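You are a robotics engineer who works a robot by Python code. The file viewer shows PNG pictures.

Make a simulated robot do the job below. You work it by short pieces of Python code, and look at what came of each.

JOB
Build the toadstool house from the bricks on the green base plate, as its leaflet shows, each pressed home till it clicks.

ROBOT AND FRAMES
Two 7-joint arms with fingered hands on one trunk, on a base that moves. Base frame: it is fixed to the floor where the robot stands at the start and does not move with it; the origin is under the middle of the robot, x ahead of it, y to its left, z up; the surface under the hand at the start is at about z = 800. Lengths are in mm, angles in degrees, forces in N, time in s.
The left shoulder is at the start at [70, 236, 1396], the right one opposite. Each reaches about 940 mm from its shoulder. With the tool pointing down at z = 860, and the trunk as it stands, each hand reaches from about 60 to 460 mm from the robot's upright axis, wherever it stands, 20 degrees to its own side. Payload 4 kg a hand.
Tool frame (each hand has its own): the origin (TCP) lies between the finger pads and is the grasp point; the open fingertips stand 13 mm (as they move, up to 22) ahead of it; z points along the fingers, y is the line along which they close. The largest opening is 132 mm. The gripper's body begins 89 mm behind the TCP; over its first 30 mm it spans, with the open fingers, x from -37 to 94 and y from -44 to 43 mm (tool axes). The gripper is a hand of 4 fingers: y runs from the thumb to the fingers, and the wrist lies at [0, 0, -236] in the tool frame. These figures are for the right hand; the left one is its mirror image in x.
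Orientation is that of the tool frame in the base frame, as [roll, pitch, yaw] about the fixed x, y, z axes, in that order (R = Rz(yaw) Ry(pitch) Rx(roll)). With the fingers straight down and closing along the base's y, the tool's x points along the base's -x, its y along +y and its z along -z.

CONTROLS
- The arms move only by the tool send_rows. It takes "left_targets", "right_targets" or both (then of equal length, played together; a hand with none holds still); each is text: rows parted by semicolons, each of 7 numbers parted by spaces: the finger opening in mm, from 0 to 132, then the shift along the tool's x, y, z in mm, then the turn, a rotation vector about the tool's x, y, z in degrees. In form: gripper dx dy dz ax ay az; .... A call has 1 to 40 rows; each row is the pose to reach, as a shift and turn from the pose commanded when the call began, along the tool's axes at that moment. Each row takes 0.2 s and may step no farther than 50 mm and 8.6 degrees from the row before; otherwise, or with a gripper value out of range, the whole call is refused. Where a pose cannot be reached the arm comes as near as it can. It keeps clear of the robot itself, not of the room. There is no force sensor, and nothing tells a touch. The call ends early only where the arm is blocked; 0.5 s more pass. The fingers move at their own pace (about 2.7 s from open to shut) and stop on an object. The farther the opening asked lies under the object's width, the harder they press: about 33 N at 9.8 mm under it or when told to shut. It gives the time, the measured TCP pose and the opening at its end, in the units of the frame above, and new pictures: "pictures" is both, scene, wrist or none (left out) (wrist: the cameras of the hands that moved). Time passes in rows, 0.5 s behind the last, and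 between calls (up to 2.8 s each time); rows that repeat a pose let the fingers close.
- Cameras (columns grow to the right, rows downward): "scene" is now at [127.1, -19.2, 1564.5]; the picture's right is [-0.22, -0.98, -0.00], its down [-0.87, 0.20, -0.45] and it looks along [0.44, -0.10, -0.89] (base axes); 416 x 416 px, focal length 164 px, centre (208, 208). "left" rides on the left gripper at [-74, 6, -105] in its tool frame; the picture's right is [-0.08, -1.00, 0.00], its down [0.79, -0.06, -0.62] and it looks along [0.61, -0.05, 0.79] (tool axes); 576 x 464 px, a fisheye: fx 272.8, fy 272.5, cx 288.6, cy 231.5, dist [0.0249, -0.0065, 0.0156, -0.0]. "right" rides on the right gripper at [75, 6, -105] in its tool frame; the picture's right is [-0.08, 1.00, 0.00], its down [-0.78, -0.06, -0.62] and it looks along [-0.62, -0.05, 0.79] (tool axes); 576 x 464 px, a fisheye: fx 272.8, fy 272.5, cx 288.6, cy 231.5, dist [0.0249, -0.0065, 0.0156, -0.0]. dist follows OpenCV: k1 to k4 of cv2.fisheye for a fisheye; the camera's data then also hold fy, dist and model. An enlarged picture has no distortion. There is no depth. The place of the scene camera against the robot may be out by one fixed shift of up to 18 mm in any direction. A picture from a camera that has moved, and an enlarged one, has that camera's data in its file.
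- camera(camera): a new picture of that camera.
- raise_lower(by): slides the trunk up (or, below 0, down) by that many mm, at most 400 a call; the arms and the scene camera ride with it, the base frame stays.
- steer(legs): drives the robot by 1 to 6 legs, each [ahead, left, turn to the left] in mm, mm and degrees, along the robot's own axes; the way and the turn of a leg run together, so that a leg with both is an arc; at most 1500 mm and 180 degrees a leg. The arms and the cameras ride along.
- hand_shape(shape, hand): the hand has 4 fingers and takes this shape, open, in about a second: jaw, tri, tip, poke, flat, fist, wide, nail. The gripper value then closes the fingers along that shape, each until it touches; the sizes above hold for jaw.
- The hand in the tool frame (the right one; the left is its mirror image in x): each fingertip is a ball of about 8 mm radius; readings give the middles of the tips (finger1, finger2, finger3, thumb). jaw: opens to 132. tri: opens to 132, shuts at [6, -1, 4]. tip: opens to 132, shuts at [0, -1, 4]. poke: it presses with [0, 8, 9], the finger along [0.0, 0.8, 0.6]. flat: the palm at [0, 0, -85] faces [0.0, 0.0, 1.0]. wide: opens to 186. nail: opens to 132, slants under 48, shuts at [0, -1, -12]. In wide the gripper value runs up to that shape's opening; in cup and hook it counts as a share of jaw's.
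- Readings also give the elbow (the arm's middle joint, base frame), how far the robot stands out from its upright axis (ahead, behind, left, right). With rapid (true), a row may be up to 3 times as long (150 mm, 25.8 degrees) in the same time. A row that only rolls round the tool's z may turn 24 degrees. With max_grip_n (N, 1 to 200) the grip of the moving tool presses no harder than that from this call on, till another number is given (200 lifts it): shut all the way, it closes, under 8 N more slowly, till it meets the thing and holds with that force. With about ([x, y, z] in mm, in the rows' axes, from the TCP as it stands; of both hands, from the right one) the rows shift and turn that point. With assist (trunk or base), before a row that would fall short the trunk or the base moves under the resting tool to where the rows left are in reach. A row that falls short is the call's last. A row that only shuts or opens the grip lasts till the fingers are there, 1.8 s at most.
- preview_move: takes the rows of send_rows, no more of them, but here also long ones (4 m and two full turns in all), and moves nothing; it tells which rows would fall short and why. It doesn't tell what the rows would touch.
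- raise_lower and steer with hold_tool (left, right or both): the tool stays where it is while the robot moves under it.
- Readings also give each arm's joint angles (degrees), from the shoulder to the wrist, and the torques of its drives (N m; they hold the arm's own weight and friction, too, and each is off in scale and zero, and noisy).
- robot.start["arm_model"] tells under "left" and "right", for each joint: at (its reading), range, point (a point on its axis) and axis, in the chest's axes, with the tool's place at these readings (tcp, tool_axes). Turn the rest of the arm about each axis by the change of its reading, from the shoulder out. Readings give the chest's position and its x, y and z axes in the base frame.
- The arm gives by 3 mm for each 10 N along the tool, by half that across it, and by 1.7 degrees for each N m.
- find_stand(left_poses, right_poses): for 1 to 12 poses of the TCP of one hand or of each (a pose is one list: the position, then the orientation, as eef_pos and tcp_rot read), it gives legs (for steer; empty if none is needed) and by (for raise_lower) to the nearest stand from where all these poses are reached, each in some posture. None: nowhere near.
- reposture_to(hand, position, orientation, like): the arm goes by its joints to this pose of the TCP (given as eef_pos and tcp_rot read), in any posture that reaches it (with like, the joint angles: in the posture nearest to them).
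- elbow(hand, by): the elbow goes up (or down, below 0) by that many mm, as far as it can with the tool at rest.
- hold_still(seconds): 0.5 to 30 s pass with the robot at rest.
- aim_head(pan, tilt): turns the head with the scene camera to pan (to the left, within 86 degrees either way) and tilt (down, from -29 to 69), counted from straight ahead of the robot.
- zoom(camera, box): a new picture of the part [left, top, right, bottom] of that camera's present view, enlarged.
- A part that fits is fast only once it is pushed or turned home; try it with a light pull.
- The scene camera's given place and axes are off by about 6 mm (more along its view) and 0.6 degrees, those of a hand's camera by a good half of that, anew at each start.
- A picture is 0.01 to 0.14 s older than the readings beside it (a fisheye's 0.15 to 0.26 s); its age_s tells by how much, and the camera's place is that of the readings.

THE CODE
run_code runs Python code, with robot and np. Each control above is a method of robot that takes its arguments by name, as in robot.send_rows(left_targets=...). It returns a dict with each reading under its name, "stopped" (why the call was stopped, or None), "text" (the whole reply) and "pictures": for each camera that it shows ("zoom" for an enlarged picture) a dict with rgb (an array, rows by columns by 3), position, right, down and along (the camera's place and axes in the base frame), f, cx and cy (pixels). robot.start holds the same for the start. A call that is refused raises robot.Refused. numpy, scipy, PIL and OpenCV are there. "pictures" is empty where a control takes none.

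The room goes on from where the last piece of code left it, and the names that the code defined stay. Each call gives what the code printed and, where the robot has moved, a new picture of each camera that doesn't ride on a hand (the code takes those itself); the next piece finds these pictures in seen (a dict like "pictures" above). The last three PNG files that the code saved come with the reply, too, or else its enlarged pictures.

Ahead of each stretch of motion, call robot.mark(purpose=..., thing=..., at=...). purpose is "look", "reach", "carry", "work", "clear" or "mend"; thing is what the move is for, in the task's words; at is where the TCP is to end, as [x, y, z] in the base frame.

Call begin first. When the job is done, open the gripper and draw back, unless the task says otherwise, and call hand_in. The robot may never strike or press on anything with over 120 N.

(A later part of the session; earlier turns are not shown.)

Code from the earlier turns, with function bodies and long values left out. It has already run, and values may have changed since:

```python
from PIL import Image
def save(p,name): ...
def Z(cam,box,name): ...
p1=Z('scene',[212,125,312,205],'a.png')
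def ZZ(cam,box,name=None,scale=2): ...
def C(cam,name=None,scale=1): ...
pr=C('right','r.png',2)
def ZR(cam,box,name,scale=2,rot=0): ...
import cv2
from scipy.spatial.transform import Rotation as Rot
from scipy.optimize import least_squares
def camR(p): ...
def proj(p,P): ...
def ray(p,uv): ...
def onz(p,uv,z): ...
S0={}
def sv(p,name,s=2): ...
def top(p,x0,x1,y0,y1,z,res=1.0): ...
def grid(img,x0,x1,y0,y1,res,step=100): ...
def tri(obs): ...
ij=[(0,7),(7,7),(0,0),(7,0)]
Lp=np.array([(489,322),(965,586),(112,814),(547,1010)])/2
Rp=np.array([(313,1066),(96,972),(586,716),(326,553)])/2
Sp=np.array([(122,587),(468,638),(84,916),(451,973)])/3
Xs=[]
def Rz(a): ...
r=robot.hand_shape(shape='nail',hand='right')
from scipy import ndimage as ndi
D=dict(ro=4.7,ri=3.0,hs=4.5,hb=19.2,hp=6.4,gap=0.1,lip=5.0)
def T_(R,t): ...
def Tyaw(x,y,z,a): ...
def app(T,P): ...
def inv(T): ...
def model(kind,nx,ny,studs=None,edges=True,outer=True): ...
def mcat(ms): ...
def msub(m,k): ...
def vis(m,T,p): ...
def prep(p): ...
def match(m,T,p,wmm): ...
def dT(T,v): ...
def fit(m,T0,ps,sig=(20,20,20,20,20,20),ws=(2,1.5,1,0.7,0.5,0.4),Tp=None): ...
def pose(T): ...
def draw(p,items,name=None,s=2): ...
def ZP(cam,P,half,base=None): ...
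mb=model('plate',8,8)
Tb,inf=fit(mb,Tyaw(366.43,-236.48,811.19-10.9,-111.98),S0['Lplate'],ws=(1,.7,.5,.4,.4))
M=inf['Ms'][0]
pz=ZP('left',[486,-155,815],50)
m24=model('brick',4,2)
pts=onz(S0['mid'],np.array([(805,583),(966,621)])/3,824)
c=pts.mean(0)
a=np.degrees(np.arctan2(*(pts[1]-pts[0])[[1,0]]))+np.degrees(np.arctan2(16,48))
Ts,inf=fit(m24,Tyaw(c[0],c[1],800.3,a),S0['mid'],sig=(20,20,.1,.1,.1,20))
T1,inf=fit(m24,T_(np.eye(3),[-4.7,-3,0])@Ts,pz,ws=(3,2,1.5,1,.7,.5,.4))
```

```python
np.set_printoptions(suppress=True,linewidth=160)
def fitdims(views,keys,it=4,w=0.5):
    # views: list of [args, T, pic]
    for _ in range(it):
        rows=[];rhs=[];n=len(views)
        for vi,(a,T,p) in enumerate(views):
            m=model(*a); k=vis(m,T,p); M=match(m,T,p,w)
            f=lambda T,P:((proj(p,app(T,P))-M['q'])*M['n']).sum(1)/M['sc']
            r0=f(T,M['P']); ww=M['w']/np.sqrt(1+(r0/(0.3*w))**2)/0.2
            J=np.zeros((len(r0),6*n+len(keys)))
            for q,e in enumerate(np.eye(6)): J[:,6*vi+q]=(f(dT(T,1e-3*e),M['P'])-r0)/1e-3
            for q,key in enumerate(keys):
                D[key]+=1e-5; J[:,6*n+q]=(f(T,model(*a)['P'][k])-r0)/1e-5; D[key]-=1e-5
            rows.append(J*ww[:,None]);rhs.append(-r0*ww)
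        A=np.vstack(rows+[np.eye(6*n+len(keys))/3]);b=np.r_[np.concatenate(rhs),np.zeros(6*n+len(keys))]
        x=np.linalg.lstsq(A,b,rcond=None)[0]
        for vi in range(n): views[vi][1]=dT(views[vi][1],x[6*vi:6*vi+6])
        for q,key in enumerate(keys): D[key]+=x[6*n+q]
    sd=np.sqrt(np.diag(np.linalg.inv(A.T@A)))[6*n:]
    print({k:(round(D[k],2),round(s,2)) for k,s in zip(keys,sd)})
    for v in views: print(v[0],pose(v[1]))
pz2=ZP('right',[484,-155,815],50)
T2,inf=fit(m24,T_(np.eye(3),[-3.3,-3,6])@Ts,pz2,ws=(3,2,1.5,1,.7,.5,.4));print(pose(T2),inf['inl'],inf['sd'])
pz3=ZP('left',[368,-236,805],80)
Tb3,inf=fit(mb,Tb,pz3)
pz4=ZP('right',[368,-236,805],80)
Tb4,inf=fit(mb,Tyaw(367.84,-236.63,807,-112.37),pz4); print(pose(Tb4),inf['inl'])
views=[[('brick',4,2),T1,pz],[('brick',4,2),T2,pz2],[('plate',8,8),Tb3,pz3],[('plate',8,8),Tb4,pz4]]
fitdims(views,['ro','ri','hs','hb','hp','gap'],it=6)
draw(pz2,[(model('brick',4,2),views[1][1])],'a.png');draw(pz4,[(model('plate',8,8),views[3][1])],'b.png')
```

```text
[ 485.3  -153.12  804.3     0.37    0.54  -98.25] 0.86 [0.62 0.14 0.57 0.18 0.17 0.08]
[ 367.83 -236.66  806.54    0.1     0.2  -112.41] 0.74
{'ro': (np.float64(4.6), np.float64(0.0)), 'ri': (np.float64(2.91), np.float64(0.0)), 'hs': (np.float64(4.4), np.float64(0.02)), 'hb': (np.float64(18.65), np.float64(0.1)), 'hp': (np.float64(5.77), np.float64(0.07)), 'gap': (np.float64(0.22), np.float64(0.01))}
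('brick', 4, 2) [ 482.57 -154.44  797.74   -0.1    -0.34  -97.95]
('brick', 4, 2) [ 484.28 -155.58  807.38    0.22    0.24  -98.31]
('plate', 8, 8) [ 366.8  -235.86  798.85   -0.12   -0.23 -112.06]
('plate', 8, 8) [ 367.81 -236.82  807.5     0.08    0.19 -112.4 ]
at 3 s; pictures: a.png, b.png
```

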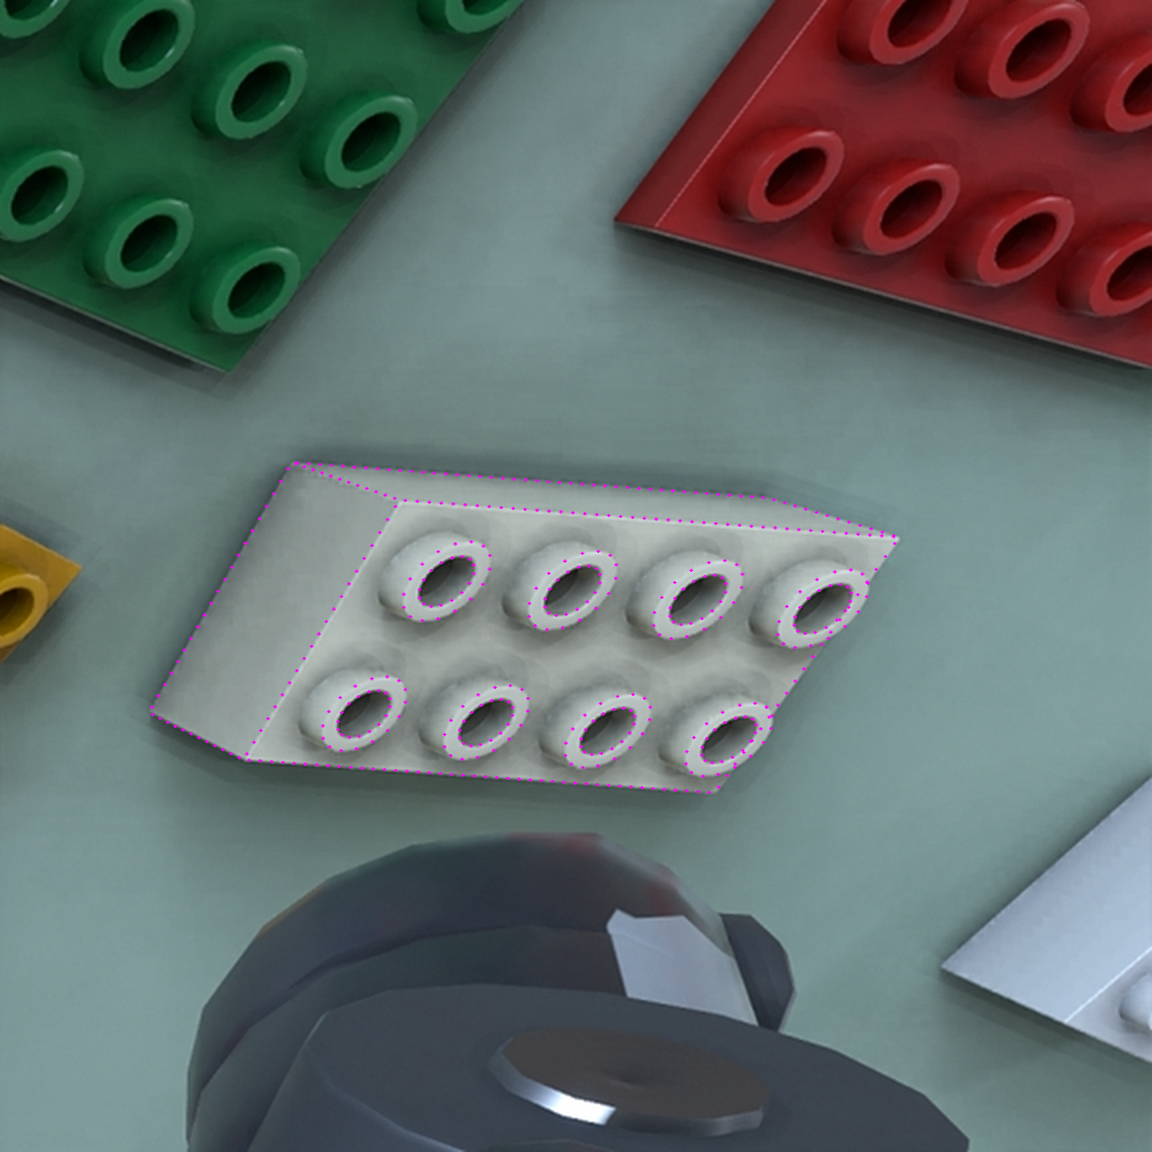

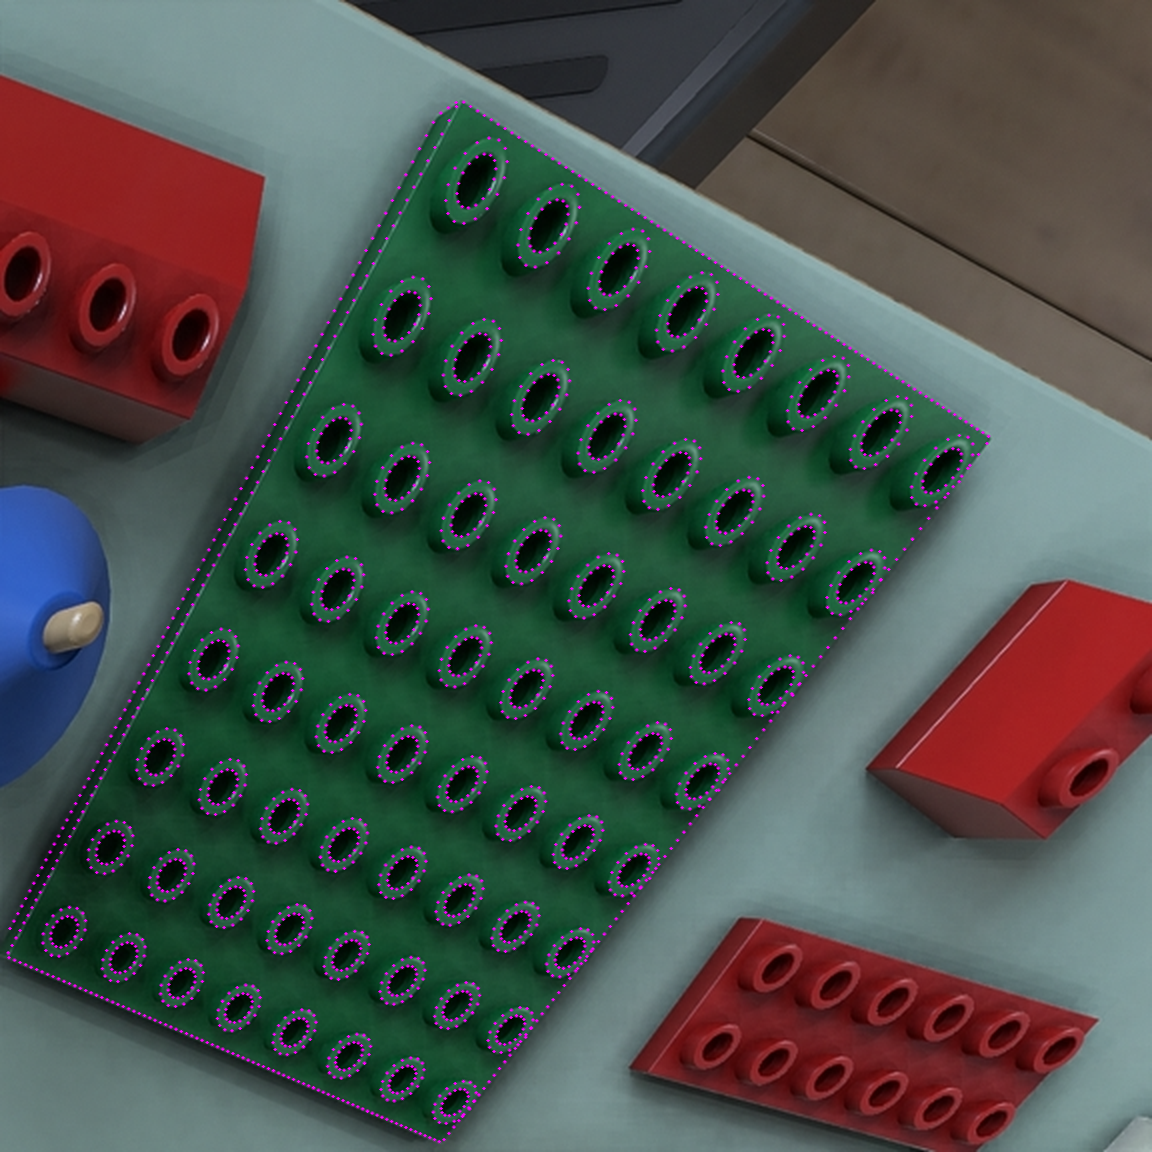

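```python
D.update(ro=4.6,ri=2.92,hs=4.4,hb=19.2,hp=6.4,gap=0.22)
_model=model
def model(*a,**k):
    m=_model(*a,**k); m['P'][m['ty']==3,2]=0.55; return m
AM=robot.start['arm_model']
def fk(h,q,full=False):
    a=AM[h];T=np.eye(4);pts=[];axs=[]
    for i in range(7):
        ax=np.array(a['axis'][i]);ax=ax/np.linalg.norm(ax);p=np.array(a['point'][i])
        pts.append(app(T,p));axs.append(T[:3,:3]@ax)
        R=Rot.from_rotvec(ax*np.radians(q[i]-a['at'][i])).as_matrix(); T=T@T_(R,p-R@p)
    U,_,V=np.linalg.svd(np.array(a['tool_axes']).T)
    T=T@T_(U@V,a['tcp'])
    return (T,np.array(pts),np.array(axs)) if full else T
def ik(h,Tt,q0,it=80):
    rg=np.array(AM[h]['range']);mid=rg.mean(1);hw=(rg[:,1]-rg[:,0])/2;q=np.array(q0,float)
    for k in range(it):
        T,pts,axs=fk(h,q,True)
        e=np.r_[(Tt[:3,3]-T[:3,3])/300,Rot.from_matrix(Tt[:3,:3]@T[:3,:3].T).as_rotvec()]
        J=np.vstack([np.cross(axs,T[:3,3]-pts).T/300,axs.T]); Ji=J.T@np.linalg.inv(J@J.T+1e-3*np.eye(6))
        u=(q-mid)/hw; g=-0.15*u**7*(k<it-10)
        dq=Ji@e+(np.eye(7)-np.linalg.pinv(J)@J)@g; dq*=min(1,0.25/np.abs(dq).max()); q=np.clip(q+np.degrees(dq),rg[:,0],rg[:,1])
    return q,np.linalg.norm(e)*300,np.min(np.minimum(q-rg[:,0],rg[:,1]-q)),pts[3]
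DOWN=np.diag([-1.,1,-1])
def TD(x,y,z,psi,tx=0,ty=0): return T_(Rz(psi)@DOWN@Rot.from_euler('xy',[tx,ty],degrees=True).as_matrix(),[x,y,z])
def chestT(x,y,hd,dz): return Tyaw(x,y,0,hd)@T_(np.eye(3),[2.3,-2.8,1395.4+dz])
tests={'left':[(368,-236,815,68),(368,-236,880,-22),(368,-236,860,158),(605,352,815,30),(755,478,815,-20),(687,740,810,-15),(490,5,815,80),(655,-122,815,-30)],
 'right':[(368,-236,815,68),(368,-236,880,-22),(368,-236,815,-112),(512,-323,800,-12),(368,-488,815,30),(452,-462,815,70),(302,-338,815,70),(490,5,815,80),(612,0,815,30),(655,-122,815,-30)]}
q0={'left':[60,30,-70,90,-40,0,-50],'right':[0,70,20,100,-50,0,0]}
for st in [(0,0,0,-200),(100,100,-20,-200),(130,150,-20,-250),(60,0,-20,-200)]:
    print(st)
    for h in tests:
        for t in tests[h]:
            best=None
            for qq in (AM[h]['at'],q0[h]):
                o=ik(h,inv(chestT(*st))@TD(*t),qq)
                if best is None or (o[1]>1,-o[2])<(best[1]>1,-best[2]): best=o
            print('  ',h,t,best[0].round(0),round(best[1]),round(best[2]),best[3].round(0))
```

```text
(0, 0, 0, -200)
   left (368, -236, 815, 68) [  91.  -23. -105.   69.  -76.    7.  -14.] 63 0 [373.  75.   0.]
   left (368, -236, 880, -22) [ 105.  -23. -105.   75.  -72.   19.  -98.] 55 0 [365.  75.  73.]
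   left (368, -236, 860, 158) [ 100.  -23. -105.   73.  -73.   15.   80.] 58 0 [369.  75.  50.]
   left (605, 352, 815, 30) [  97.   41. -116.   73.  -70.   11. -117.] 0 14 [346. 444.  19.]
   left (755, 478, 815, -20) [  90.   23. -147.   18.   -1.   72. -132.] 232 0 [395. 332. -62.]
   left (687, 740, 810, -15) [  77.   40. -144.    2.    0.   77. -143.] 219 0 [324. 466. -49.]
   left (490, 5, 815, 80) [  99.    8. -115.   94.  -66.    7.  -15.] 0 18 [411. 259.  42.]
   left (655, -122, 815, -30) [  91.  -23. -147.   20.  -22.   68. -109.] 155 0 [379.  87. -19.]
   right (368, -236, 815, 68) [-60. 141.  34. 133. -48.  -4.  12.] 0 6 [ 320. -438.  122.]
   right (368, -236, 880, -22) [-50. 137.  38. 137. -55.   5. 105.] 0 7 [ 285. -454.  157.]
   right (368, -236, 815, -112) [-66. 134.  47. 133. -60.  -6. 172.] 102 0 [ 308. -468.   87.]
   right (512, -323, 800, -12) [  95.   52. -113.   99.  -71.    1.   58.] 0 13 [ 302. -488.   11.]
   right (368, -488, 815, 30) [-26. 110.  -4. 115. -54.   4.   1.] 0 29 [ 145. -559.   95.]
   right (452, -462, 815, 70) [-47. 126.  11. 105. -44.  13. -31.] 0 19 [ 239. -511.  120.]
   right (302, -338, 815, 70) [-42. 121.  10. 141. -50. -10.  -9.] 0 3 [ 209. -528.  118.]
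   right (490, 5, 815, 80) [  99.    7. -114.   92.  -66.    8.    6.] 0 18 [ 411. -243.   41.]
   right (612, 0, 815, 30) [  94.   -3. -116.   57.  -70.   18.   31.] 0 14 [ 411. -189.   13.]
   right (655, -122, 815, -30) [  93.    9. -116.   54.  -71.   18.   77.] 0 13 [ 413. -258.    8.]
(100, 100, -20, -200)
   left (368, -236, 815, 68) [  92.  -23. -106.   73.  -74.    7.    8.] 42 0 [373.  75.   6.]
   left (368, -236, 880, -22) [ 106.  -23. -105.   78.  -71.   18.  -77.] 35 0 [364.  75.  76.]
   left (368, -236, 860, 158) [ 101.  -23. -105.   76.  -72.   15.  102.] 37 0 [369.  75.  54.]
   left (605, 352, 815, 30) [  96.   78. -110.  119.  -77.   -6.  -91.] 0 7 [164. 573.  -1.]
   left (755, 478, 815, -20) [ 106.   69. -127.   76.  -70.   11. -172.] 4 0 [215. 552.  22.]
   left (687, 740, 810, -15) [ 111.   71. -147.   40.  -60.   45. -172.] 197 0 [196. 561.  22.]
   left (490, 5, 815, 80) [ 101.   15. -115.  116.  -66.   -0.   18.] 0 18 [404. 304.  50.]
   left (655, -122, 815, -30) [  96.   -4. -118.   60.  -67.   19. -123.] 0 17 [409. 186.  22.]
   right (368, -236, 815, 68) [-61. 142.  36. 133. -49.  -5.  -5.] 0 5 [ 327. -429.  120.]
   right (368, -236, 880, -22) [-51. 139.  40. 137. -55.   5.  87.] 0 7 [ 294. -446.  157.]
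   right (368, -236, 815, -112) [  96.   51. -113.  132.  -73.   -9.  171.] 0 1 [ 307. -484.   17.]
   right (512, -323, 800, -12) [  95.   42. -114.   96.  -70.    2.   46.] 0 14 [ 343. -443.   16.]
   right (368, -488, 815, 30) [-48. 126.  11. 105. -44.  13. -11.] 0 18 [ 240. -510.  120.]
   right (452, -462, 815, 70) [  97.   58. -113.   91.  -73.    4.  -58.] 0 11 [ 272. -513.   15.]
   right (302, -338, 815, 70) [-44. 124.  13. 135. -48.  -5. -30.] 0 9 [ 227. -516.  124.]
   right (490, 5, 815, 80) [ 100.    1. -113.  105.  -65.    4.    3.] 0 19 [ 410. -210.   51.]
   right (612, 0, 815, 30) [  97.   -7. -114.   74.  -68.   13.   32.] 0 16 [ 406. -163.   28.]
   right (655, -122, 815, -30) [  95.    2. -115.   65.  -69.   15.   75.] 0 15 [ 413. -219.   20.]
(130, 150, -20, -250)
   left (368, -236, 815, 68) [ 100.  -23. -104.   65.  -75.   16.    9.] 136 0 [369.  75.  49.]
   left (368, -236, 880, -22) [ 115.  -23. -105.   69.  -69.   30.  -76.] 124 0 [347.  75. 126.]
   left (368, -236, 860, 158) [ 110.  -23. -104.   68.  -72.   25.  102.] 128 0 [356.  75. 101.]
   left (605, 352, 815, 30) [ 112.   73. -119.  129.  -80.   -0.  -75.] 0 4 [190. 562.  33.]
   left (755, 478, 815, -20) [ 112.   72. -123.   90.  -79.    7. -163.] 0 5 [196. 560.  35.]
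   left (687, 740, 810, -15) [  92.   91.  -96.   63.  -84.    2. -172.] 166 0 [ 89. 586.  -3.]
   left (490, 5, 815, 80) [ 109.    6. -113.  115.  -64.    9.   27.] 0 20 [399. 248. 101.]
   left (655, -122, 815, -30) [ 102.  -12. -120.   57.  -68.   27. -119.] 0 11 [395. 137.  53.]
   right (368, -236, 815, 68) [-45. 131.  28. 138. -53.   2. -14.] 0 6 [ 255. -483.  152.]
   right (368, -236, 880, -22) [-34. 129.  31. 141. -59.  13.  78.] 0 3 [ 215. -491.  181.]
   right (368, -236, 815, -112) [-47. 130.  30. 138. -55.   2. 166.] 0 6 [ 254. -490.  143.]
   right (512, -323, 800, -12) [ 104.   50. -117.  100.  -72.    6.   41.] 0 12 [ 306. -480.   49.]
   right (368, -488, 815, 30) [-35. 121.   5. 102. -52.  18. -21.] 0 26 [ 193. -529.  133.]
   right (452, -462, 815, 70) [-49. 131.  17.  95. -49.  23. -53.] 0 16 [ 262. -487.  135.]
   right (302, -338, 815, 70) [-17. 116.  -4. 135. -57.   3. -41.] 0 9 [ 140. -546.  135.]
   right (490, 5, 815, 80) [-66. 147.  68. 123. -65.   6.   7.] 166 0 [ 350. -397.  117.]
   right (612, 0, 815, 30) [ 105.    3. -115.   90.  -66.   16.   36.] 0 18 [ 404. -224.   82.]
   right (655, -122, 815, -30) [ 104.   12. -117.   79.  -69.   18.   77.] 0 15 [ 404. -280.   69.]
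(60, 0, -20, -200)
   left (368, -236, 815, 68) [  99.  -11. -111.   98.  -66.    6.   16.] 0 12 [399. 146.  43.]
   left (368, -236, 880, -22) [ 110.  -10. -109.  102.  -64.   15.  -70.] 0 13 [385. 151. 107.]
   left (368, -236, 860, 158) [ 106.  -10. -109.  101.  -65.   12.  109.] 0 13 [391. 150.  86.]
   left (605, 352, 815, 30) [  90.   86. -102.  104.  -78.   -3. -112.] 0 6 [121. 582.  -7.]
   left (755, 478, 815, -20) [ 108.   58. -147.   52.  -56.   35. -172.] 69 0 [261. 525.  36.]
   left (687, 740, 810, -15) [  56.   65. -140.    2.   -1.   78. -154.] 104 0 [185. 557. -74.]
   left (490, 5, 815, 80) [ 100.   35. -116.  124.  -68.   -4.    6.] 0 16 [364. 413.  39.]
   left (655, -122, 815, -30) [  98.   12. -118.   73.  -66.   15. -128.] 0 18 [410. 283.  32.]
   right (368, -236, 815, 68) [-66. 147.  54. 129. -57.  -3.  10.] 83 0 [ 351. -400.  109.]
   right (368, -236, 880, -22) [-66. 147.  64. 132. -66.   5. 102.] 33 0 [ 351. -398.  114.]
   right (368, -236, 815, -112) [-66. 147.  58. 129. -62.  -4. 172.] 113 0 [ 351. -399.  111.]
   right (512, -323, 800, -12) [  96.   27. -114.   93.  -68.    4.   58.] 0 16 [ 387. -366.   22.]
   right (368, -488, 815, 30) [-54. 134.  22. 113. -45.   8.   6.] 0 12 [ 284. -474.  125.]
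   right (452, -462, 815, 70) [  98.   48. -115.   97.  -71.    3.  -41.] 0 13 [ 320. -470.   24.]
   right (302, -338, 815, 70) [-59. 140.  33. 137. -48.  -7.  -7.] 0 7 [ 318. -440.  122.]
   right (490, 5, 815, 80) [  97.  -15. -110.   85.  -68.    9.    1.] 0 8 [ 391. -112.   32.]
   right (612, 0, 815, 30) [-66. 147.  66.  95. -58.   9.  54.] 443 0 [ 350. -398.  115.]
   right (655, -122, 815, -30) [  92.  -19. -120.   39.  -71.   25.   72.] 0 4 [385. -94.  -3.]
at 3 s; pictures: none, as the robot has not moved
```

```python
print('leaflet TL',tri([(p1,(32,70)),(pr,(1017/2,806/2))]))
print('leaflet BR',tri([(p1,(337,342)),(pr,(424/2,262/2))]), onz(p1,np.array((13.,302)),803))
q0={'left':[95,30,-115,90,-66,0,-20],'right':[95,30,-115,90,-66,0,20]}
tests={'left':[(368,-236,815,68),(368,-236,920,-22),(368,-236,860,158),(605,352,815,30),(755,478,815,-20),(422,25,815,80),(655,-122,815,-30),(655,-122,920,-30)],
 'right':[(368,-236,815,68),(368,-236,920,-22),(368,-236,815,-112),(512,-323,800,-12),(368,-488,815,30),(452,-462,815,70),(302,-338,815,70),(490,5,815,80),(612,0,815,30),(655,-122,815,-30)]}
for st in [(20,-30,-21,-100),(20,-30,-21,-160),(20,-30,-21,-220),(0,0,-21,-160)]:
    print(st)
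    for h in tests:
        print('  ',h,[(round(o[1]),round(o[2])) for o in [ik(h,inv(chestT(*st))@TD(*t),q0[h]) for t in tests[h]]])
st=(20,-30,-21,0)
qa=np.array(AM['right']['at'])
for tgt in [(440,-400,1080,-12),(400,-420,1040,-12),(470,-320,1040,-12)]:
    qb,e,mg,_=ik('right',inv(chestT(*st))@TD(*tgt),q0['right']); print(qb.round(),e,mg)
    print(np.array([pose(chestT(*st)@fk('right',qa+s*(qb-qa))) for s in np.linspace(0,1,6)]).round())
```

```text
leaflet TL (array([ 702.06291596, -199.30713667, 1091.15568089]), [3.75, 3.75])
leaflet BR (array([ 460.31434459, -564.24918097,  799.94414647]), [2.31, 2.31]) [ 612.82056101 -167.31546053  803.        ]
(20, -30, -21, -100)
   left [(0, 17), (0, 19), (0, 17), (0, 21), (84, 0), (0, 16), (0, 22), (0, 18)]
   right [(0, 17), (0, 18), (10, 0), (0, 17), (0, 17), (0, 18), (0, 16), (27, 0), (207, 0), (229, 0)]
(20, -30, -21, -160)
   left [(0, 18), (0, 20), (0, 19), (0, 12), (66, 0), (0, 14), (0, 19), (0, 16)]
   right [(0, 18), (0, 18), (43, 0), (0, 17), (0, 14), (0, 15), (0, 15), (15, 0), (215, 0), (130, 0)]
(20, -30, -21, -220)
   left [(0, 19), (0, 22), (0, 20), (0, 3), (150, 0), (0, 8), (0, 17), (0, 15)]
   right [(0, 18), (0, 19), (68, 0), (0, 16), (0, 12), (0, 14), (0, 12), (8, 0), (189, 0), (87, 0)]
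(0, 0, -21, -160)
   left [(0, 17), (0, 18), (0, 18), (0, 13), (74, 0), (0, 15), (0, 19), (0, 16)]
   right [(0, 17), (0, 18), (12, 0), (0, 16), (0, 15), (0, 15), (0, 15), (0, 1), (174, 0), (207, 0)]
[ 109.   34. -118.  102.  -70.   12.   57.] 4.2489866130768985e-13 14.04694148245737
[[ 260. -617. 1044. -180.    0.  159.]
 [ 205. -636. 1025.  171.    1.  138.]
 [ 249. -547.  978.  157.   -6.  134.]
 [ 340. -423.  980.  149.  -10.  145.]
 [ 401. -351. 1016.  156.   -7.  160.]
 [ 440. -400. 1080. -180.    0.  168.]]
[ 103.   42. -117.  108.  -70.    4.   55.] 4.442272037220022e-13 13.792830556530959
[[ 260. -617. 1044. -180.    0.  159.]
 [ 198. -639. 1026.  173.    1.  140.]
 [ 225. -562.  976.  162.   -5.  134.]
 [ 304. -450.  965.  154.   -8.  143.]
 [ 363. -381.  989.  159.   -6.  158.]
 [ 400. -420. 1040. -180.    0.  168.]]
[ 102.   22. -116.   97.  -68.    9.   65.] 1.3400193808066581e-13 16.344509522058402
[[ 260. -617. 1044. -180.    0.  159.]
 [ 204. -631. 1009.  169.   -0.  135.]
 [ 259. -524.  951.  155.  -10.  130.]
 [ 360. -375.  953.  147.  -15.  143.]
 [ 421. -279.  989.  154.  -11.  159.]
 [ 470. -320. 1040. -180.    0.  168.]]
at 3 s; pictures: none, as the robot has not moved
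```

```python
LAST=r
def Tm(h,r=None):
    r=r or LAST
    return T_(Rot.from_euler('xyz',r[h+'_tcp_rot'],degrees=True).as_matrix(),r[h+'_eef_pos'])
def ballpts(p,c,R=8,n=48):
    d=c-p['position'];L=np.linalg.norm(d);d/=L;a=np.cross(d,[0.3,0.2,1]);a/=np.linalg.norm(a);b=np.cross(d,a)
    t=np.arange(n)*2*np.pi/n; return proj(p,c-d*R*R/L+R*np.sqrt(1-R*R/L/L)*(np.outer(np.cos(t),a)+np.outer(np.sin(t),b)))
def drawballs(p,cs,im=None,s=1):
    im=p['rgb'].copy() if im is None else im
    for c in cs:
        for u in ballpts(p,c)*s-0.5: cv2.circle(im,(int(round(u[0])),int(round(u[1]))),1,(255,255,0),-1)
    return im
def bright(im,g=0.6): return (255*(im/255.)**g).astype(np.uint8)
ims=[]
for h in('left','right'):
    b=C(h); tips=app(Tm(h),LAST[h+'_fingertips']); row=[]
    for k in(0,3):
        p=ZP(h,tips[k],24,b); row.append(drawballs(p,tips,bright(p['rgb'])))
    ims.append(np.hstack(row))
Image.fromarray(np.vstack(ims)).save('a.png')
```

```text
at 3 s; pictures: a.png
```

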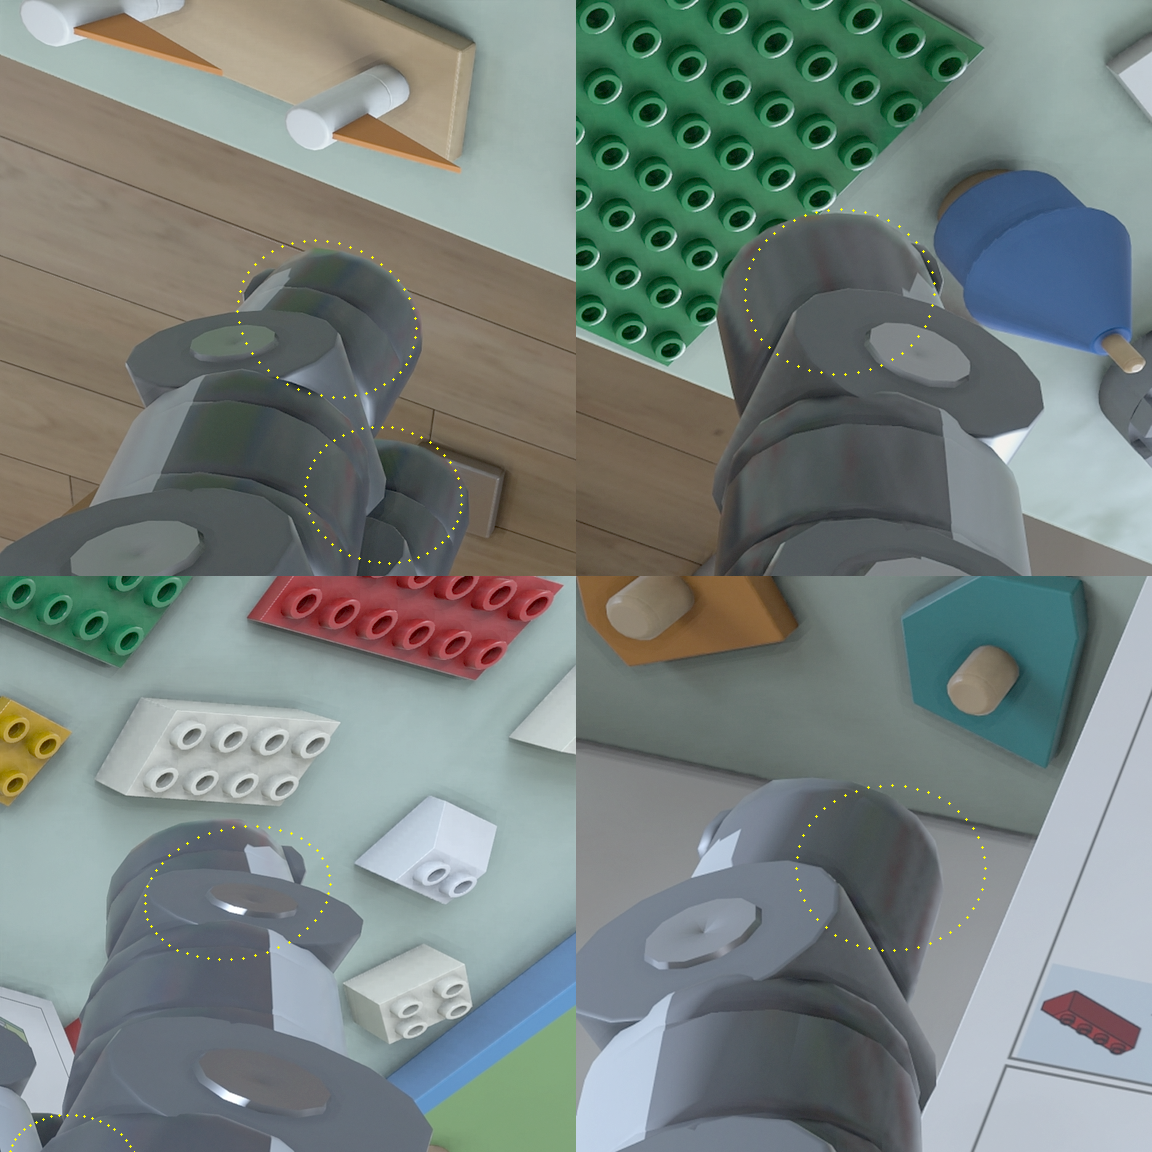

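```python
mb=model('plate',8,8)
def camT(p): return T_(camR(p),p['position'])
CAL={'left':[],'right':[]}
for h,p,T in(('left',pz3,Tb3),('right',pz4,Tb4)):
    T,inf=fit(mb,T,p); CAL[h].append((camT(p),inv(camT(p))@T))
def do(name,**k):
    global LAST
    r=getattr(robot,name)(**k); LAST=r
    if r.get('stopped'): print('STOPPED',r['stopped'])
    return r
def st(h):
    print(h,np.round(LAST[h+'_eef_pos'],1),np.round(LAST[h+'_tcp_rot'],1),'w',LAST[h+'_grip_width'],'q',np.round(LAST[h+'_joint angles']),'t',LAST['clock'])
robot.mark(purpose='reach',thing='tan 2x4 brick and grey tile: stand square to the shelf',at=[482,-58,1050])
do('steer',legs=[[0,0,-21]],hold_tool='left')
st('left');st('right');print(LAST['robot x, y, heading'],LAST['chest position'])
def chest(): return T_(np.array(LAST['chest axes']).T,LAST['chest position'])
qa=np.array(LAST['right_joint angles'])
qb,e,mg,_=ik('right',inv(chest())@TD(440,-350,1040,-12),q0['right']); print(qb.round(),e,mg)
nL=np.array([0.933,-0.36,0]) 
def leafd(P): # distance in front of the leaflet's plane
    P=np.asarray(P,float); return -(((P-[613,-167,803])@nL)*np.cos(np.radians(18))-(P[...,2]-803)*np.sin(np.radians(18)))
kp=np.array([[23,101,-11],[-23,101,-11],[0,74,5],[0,-76,5],[94,0,-105],[0,0,-236]])
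for s in np.linspace(0,1,8):
    T=chest()@fk('right',qa+s*(qb-qa)); W=app(T,kp); print(pose(T).round(),leafd(W).min().round(),W[:,2].min().round())
```

```text
left [ 481.7  -60.3 1049.4] [-180.     0.   179.6] w 131.7 q [ 111.   25. -123.  113.  -61.    8.  -75.] t 6.4
right [ 243.2 -589.9 1037.9] [179.8   0.  158.7] w 132.2 q [-42. 117.  16. 109. -57.  10.  36.] t 6.4
[0.3, 2.4, -21.3] [4.4, -2.9, 1396.5]
[ 102.   30. -116.   97.  -69.    8.   57.] 7.055857246045437e-13 15.191476384435532
[ 242. -587. 1042. -180.    0.  159.] 241.0 1037.0
[ 189. -618. 1030.  175.    1.  142.] 250.0 1018.0
[ 187. -581.  987.  165.   -3.  132.] 243.0 963.0
[ 237. -501.  952.  156.   -9.  132.] 217.0 916.0
[ 307. -407.  947.  150.  -12.  140.] 195.0 905.0
[ 364. -331.  965.  151.  -11.  152.] 190.0 925.0
[ 403. -305.  993.  161.   -7.  162.] 188.0 964.0
[ 440. -350. 1040.  180.    0.  168.] 151.0 1035.0
at 6 s; pictures: scene
```

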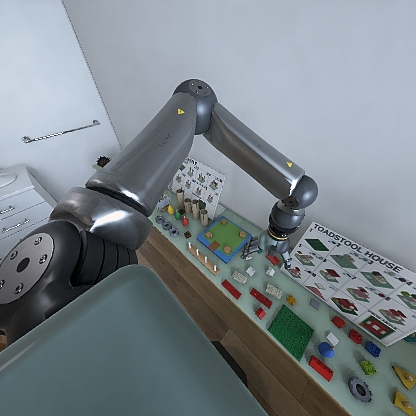

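```python
def rpy(T): return [float(x) for x in Rot.from_matrix(T[:3,:3]).as_euler('xyz',degrees=True)]
Tt=TD(440,-355,1060,-12)
qb,e,mg,_=ik('right',inv(chest())@Tt,q0['right'])
robot.mark(purpose='reach',thing='grey tile',at=[440,-355,1060])
try:
    do('reposture_to',hand='right',position=[440,-355,1060],orientation=rpy(Tt),like=[float(x) for x in qb])
except robot.Refused as ex: print(ex)
st('left');st('right');print(LAST['chest position'])
p=C('right','a.png',2)
```

```text
left [ 480.7  -58.9 1050.6] [-179.9    0.   179.6] w 131.7 q [ 111.   25. -123.  113.  -61.    8.  -74.] t 12.9
right [ 440.  -354.3 1060. ] [179.7   0.  168.1] w 132.2 q [ 104.   32. -114.   99.  -72.    9.   57.] t 12.9
[5.7, -2.1, 1395.9]
at 13 s; pictures: scene, a.png
```

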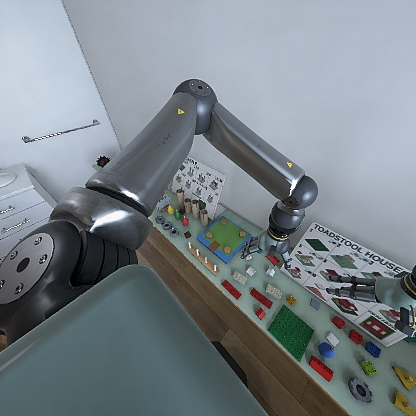

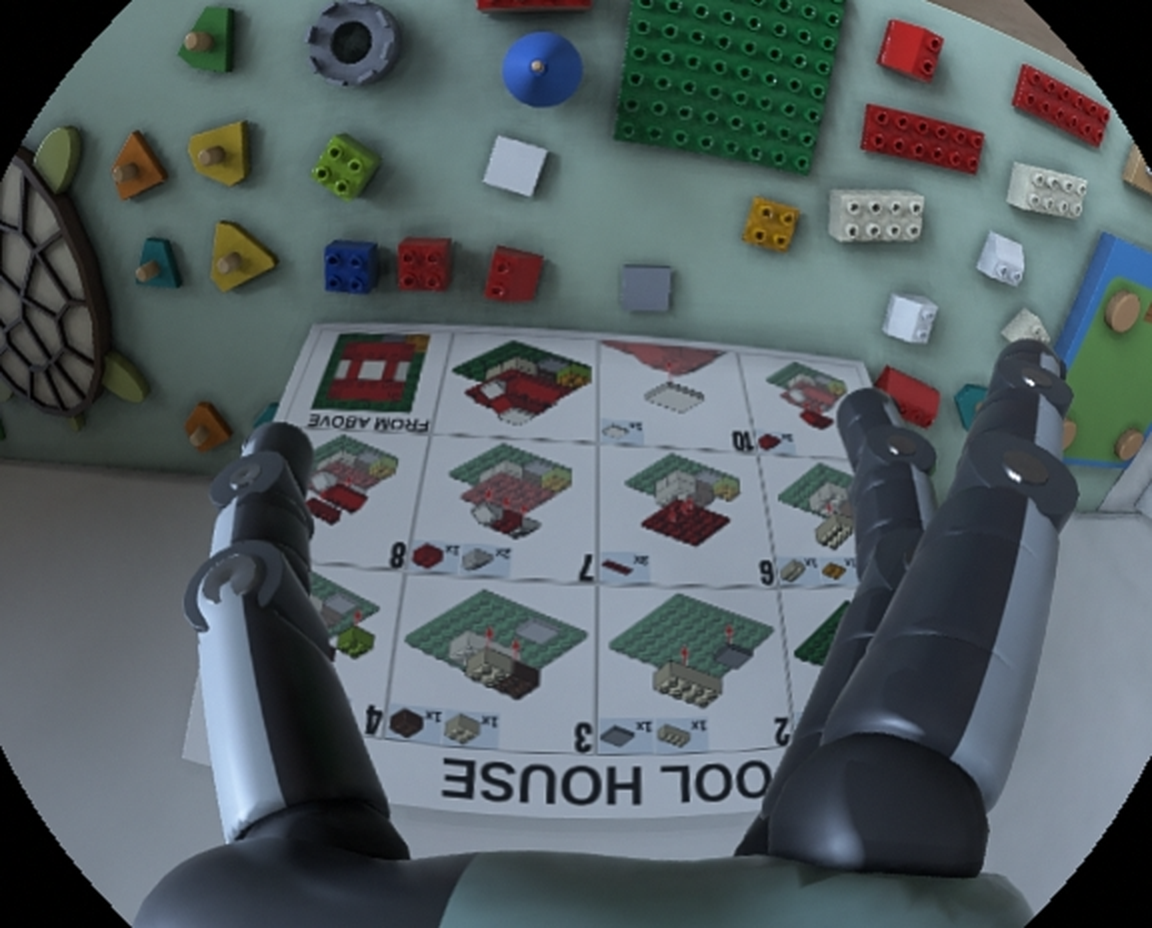

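```python
p=ZR('right',[295,285,400,385],'a.png',1,180)
p=ZR('right',[298,205,394,295],'b.png',2,180)
p=ZR('right',[160,330,260,390],'c.png',1,180)
def fitplate(h,T0,m=None,half=85,ws=(4,3,2,1.5,1,.7,.5,.4)):
    p=ZP(h,T0[:3,3]+[0,0,8],half); T,inf=fit(m or mb,T0,p,ws=ws); return T,inf,p
for h,T0 in(('left',Tb3),('right',Tb4)):
    T,inf,p=fitplate(h,T0); print(h,pose(T),inf['inl'],inf['sd'])
    if inf['inl']>0.5: CAL[h].append((camT(p),inv(camT(p))@T))
```

```text
left [ 365.11 -237.02  799.59   -0.16   -0.34 -112.  ] 0.9 [0.07 0.03 0.1  0.04 0.04 0.02]
right [ 366.28 -237.63  808.44    0.06    0.14 -112.31] 0.89 [0.03 0.02 0.1  0.08 0.07 0.02]
at 13 s; pictures: a.png, b.png, c.png
```

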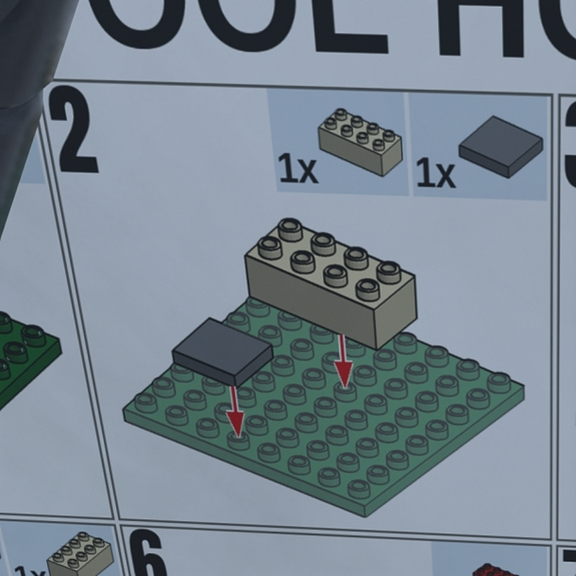

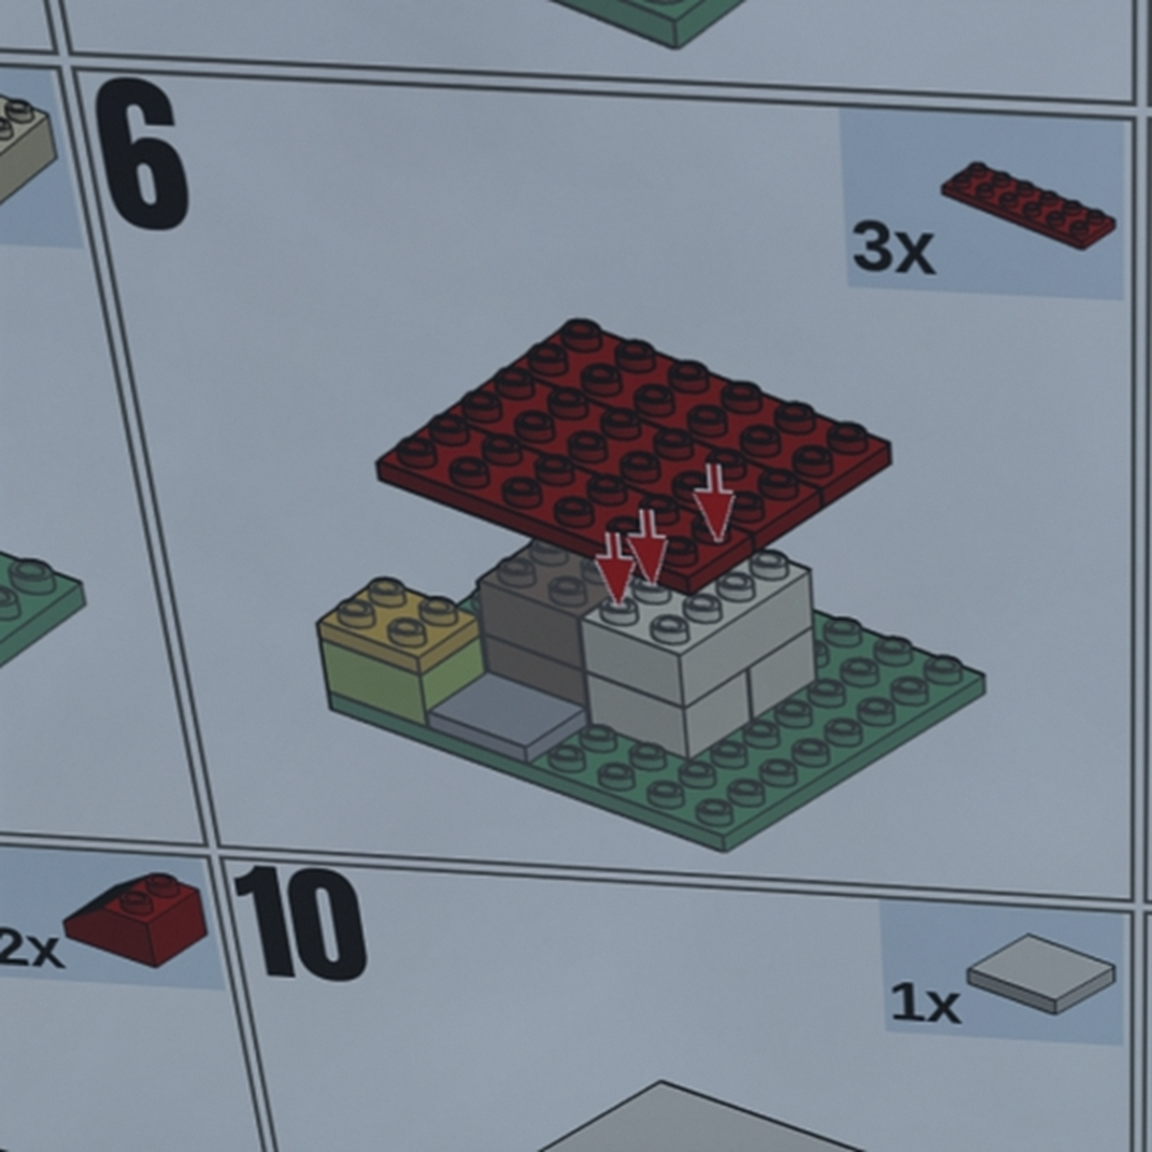

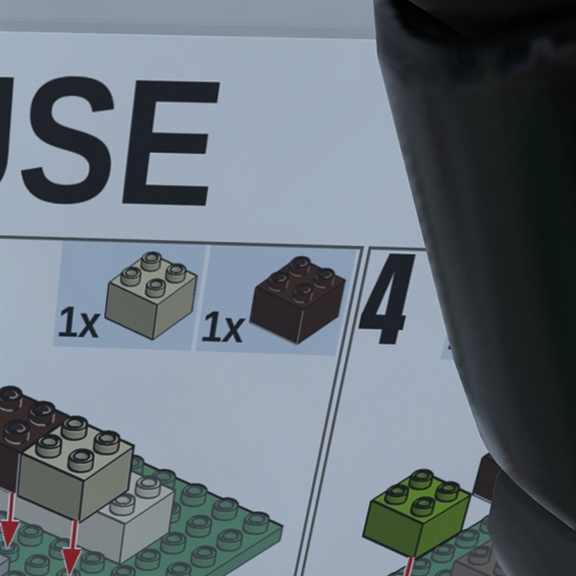

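```python
PART={}
def init(name,pic,args,uvs,loc,s=3,z0=800.3,shift=(-4.6,-3.2,2.7)):
    p=S0[pic] if isinstance(pic,str) else pic; m=model(*args); h=(D['hb'] if args[0] in('brick','slope') else D['hp'])+(0 if args[0]=='tile' else D['hs'])
    W=onz(p,np.array(uvs,float)/s,z0+h)[:,:2]; L=np.array(loc,float)
    a=np.degrees(np.arctan2(*(W[1]-W[0])[::-1])-np.arctan2(*(L[1]-L[0])[::-1])); c=W.mean(0)-(Rz(a)[:2,:2]@L.mean(0))
    T,inf=fit(m,Tyaw(c[0],c[1],z0,a),p,sig=(5,5,.02,.02,.02,5),ws=(1.5,1,.7,.7))
    T=T_(np.eye(3),shift)@T; PART[name]=dict(args=args,m=m,T=T); print(name,pose(T)[[0,1,2,5]],inf['inl'])
init('tanB','mid',('brick',4,2),[(301,690),(459,738)],[(-24,8),(24,-8)])
init('tanA','mid',('brick',4,2),[(805,583),(966,621)],[(-24,8),(24,-8)])
init('tan1','mid',('brick',2,2),[(299,365),(370,357)],[(-8,8),(8,-8)])
init('W1','mid',('slope',2,2),[(465,513),(515,521)],[(-8,8),(8,8)])
init('W2','mid',('slope',2,2),[(711,407),(713,365)],[(-8,8),(8,8)])
init('R1','mid',('slope',4,2),[(621,160),(756,203)],[(-24,8),(24,8)])
init('P1','mid',('plate',6,2),[(641,757),(903,820)],[(-40,8),(40,-8)])
init('P2','mid',('plate',6,2),[(226,891),(481,978)],[(-40,8),(40,-8)])
init('S1','mid',('slope',2,2),[(818,974),(830,922)],[(-8,8),(8,8)])
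init('orange','mid',('plate',2,2),[(1100,555),(1141,609)],[(-8,8),(8,-8)])
init('grey','right',('tile',2,2),[(351,315),(447,395)],[(-16,16),(16,-16)])
init('white','right',('tile',2,2),[(643,534),(711,644)],[(-16,16),(16,-16)])
init('S2','right',('slope',2,2),[(706,358),(697,398)],[(-8,8),(8,8)])
init('red','right',('brick',2,2),[(838,386),(886,433)],[(-8,8),(8,-8)])
init('lime','right',('brick',2,2),[(1028,580),(1044,645)],[(-8,8),(8,-8)])
init('blue','right',('brick',2,2),[(1003,399),(1050,449)],[(-8,8),(8,-8)])
init('R2','right',('slope',4,2),[(595,876),(755,885)],[(-24,8),(24,8)])
from scipy.spatial.transform import Slerp
def interp(A,B,s):
    d=Rot.from_matrix(A[:3,:3].T@B[:3,:3]).as_rotvec()
    return T_(A[:3,:3]@Rot.from_rotvec(d*s).as_matrix(),A[:3,3]+s*(B[:3,3]-A[:3,3]))
def path(A,wps,v=36.,w=7.5,ease=True):
    # wps: poses; returns list of poses with rounded corners and eased ends
    pts=[A]+list(wps); c=[0]
    for a,b in zip(pts[:-1],pts[1:]):
        rv=np.degrees(Rot.from_matrix(a[:3,:3].T@b[:3,:3]).as_rotvec())
        c.append(c[-1]+max(np.linalg.norm(b[:3,3]-a[:3,3])/v,np.linalg.norm(rv)/w,1e-6))
    L=c[-1]; n=int(np.ceil(L+(1.4 if ease and L>0.3 else 0)))
    wt=np.ones(n)
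    if ease and n>=4: wt[0]=0.5;wt[-1]=0.35;wt[-2]=0.75
    elif ease and n>=2: wt[-1]=0.5
    u=np.cumsum(wt)/wt.sum()*L; out=[]
    for x in u:
        k=min(np.searchsorted(c,x-1e-9)-1,len(wps)-1);k=max(k,0); out.append(interp(pts[k],pts[k+1],min(1,(x-c[k])/(c[k+1]-c[k]))))
    return out
def rowtxt(A,Ts,gs):
    o=[];prev=np.zeros(3)
    for T,g in zip(Ts,gs):
        d=inv(A)@T; rv=np.degrees(Rot.from_matrix(d[:3,:3]).as_rotvec())
        o.append(' '.join('%.2f'%x for x in [g,*d[:3,3],*rv]))
    return '; '.join(o)
GR={'left':132,'right':132}
def play(preview=False,kw={},**H):
    # H: hand=(poses,grips) relative to measured pose
    n=max(len(v[0]) for v in H.values()); a={}
    for h,(Ts,gs) in H.items():
        gs=[gs]*len(Ts) if np.isscalar(gs) else list(gs)
        Ts=list(Ts)+[Ts[-1]]*(n-len(Ts)); gs=gs+[gs[-1]]*(n-len(gs)); a[h+'_targets']=rowtxt(Tm(h),Ts,gs)
        if not preview: GR[h]=gs[-1]
    if preview: t=robot.preview_move(**a)['text']; print(t.split('\n')[0] if t.startswith('every') else t); return t.startswith('every')
    r=do('send_rows',**a,**kw)
    for h in H: st(h)
    return r
def mv(h,wps,g=None,v=36.,w=7.5,pv=False,**kw):
    if not isinstance(wps,list): wps=[wps]
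    Ts=path(Tm(h),wps,v,w); H={h:(Ts,GR[h] if g is None else g)}
    if pv: return play(preview=True,**H)
    return play(kw=kw,**H)
def up(T,dz): return T_(np.eye(3),[0,0,dz])@T
def yaw(T): return float(np.degrees(np.arctan2(T[1,0],T[0,0])))
def mark(purpose,thing,T): robot.mark(purpose=purpose,thing=thing,at=[float(round(x,1)) for x in T[:3,3]])
```

```text
tanB [ 478.64    2.08  803.   -102.42] 0.56
tanA [ 482.   -155.31  803.    -97.87] 0.45
tan1 [604.53  -4.15 803.   -50.63] 0.5
W1 [ 530.49  -39.2   803.   -113.59] 0.43
W2 [ 567.32 -128.24  803.    -14.63] 0.5
R1 [ 641.81 -125.39  803.   -124.18] 0.44
P1 [ 434.6  -108.91  803.   -105.94] 0.54
P2 [ 416.18   21.7   803.   -110.83] 0.54
S1 [ 373.47 -118.3   803.    -26.42] 0.67
orange [ 478.93 -231.24  803.   -116.47] 0.53
grey [ 504.57 -324.03  803.   -106.58] 0.54
white [ 400.78 -382.86  803.   -125.86] 0.67
S2 [ 470.06 -406.04  803.    147.76] 0.46
red [ 442.82 -460.07  803.   -111.84] 0.41
lime [ 361.87 -484.25  803.   -147.2 ] 0.45
blue [ 425.93 -510.95  803.   -116.53] 0.41
R2 [ 295.56 -337.17  803.   -106.3 ] 0.44
at 13 s; pictures: none, as the robot has not moved
```

```python
TB=PART['tanB']['T']
Th=TD(TB[0,3],TB[1,3],862,yaw(TB)+180)
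mark('reach','tan 2x4 brick',Th)
do('raise_lower',by=-130); st('left'); st('right')
for h,T0 in(('left',Tb3),):
    T,inf,p=fitplate(h,T0); print(h,pose(T),inf['inl'],inf['sd'])
    if inf['inl']>0.5: CAL[h].append((camT(p),inv(camT(p))@T))
if mv('left',Th,50,pv=True): mv('left',Th,50)
print(LAST['left_fingertips'])
pl=C('left','a.png',2)
p=ZZ('scene',[130,130,240,240],'b.png',2)
```

```text
left [480.8 -57.6 921.8] [-179.9    0.   179.6] w 131.7 q [ 111.   25. -123.  113.  -61.    8.  -74.] t 15.1
right [ 438.1 -355.2  929.9] [179.5   0.1 168.1] w 132.2 q [ 104.   32. -114.   99.  -71.    9.   57.] t 15.1
left [ 364.78 -235.06  798.78   -0.26   -0.38 -112.13] 0.51 [0.1  0.05 0.09 0.04 0.04 0.03]
every row is in reach
left [477.5   0.5 861.7] [ 180.     0.  -102.3] w 49.9 q [ 101.   35. -122.  116.  -63.   -3.   -4.] t 18.7
[[-23.0, 32.9, 4.8], [-0.3, 32.7, 5.2], [22.6, 32.9, 4.4], [0.2, -34.9, 4.3]]
at 19 s; pictures: scene, a.png, b.png
```

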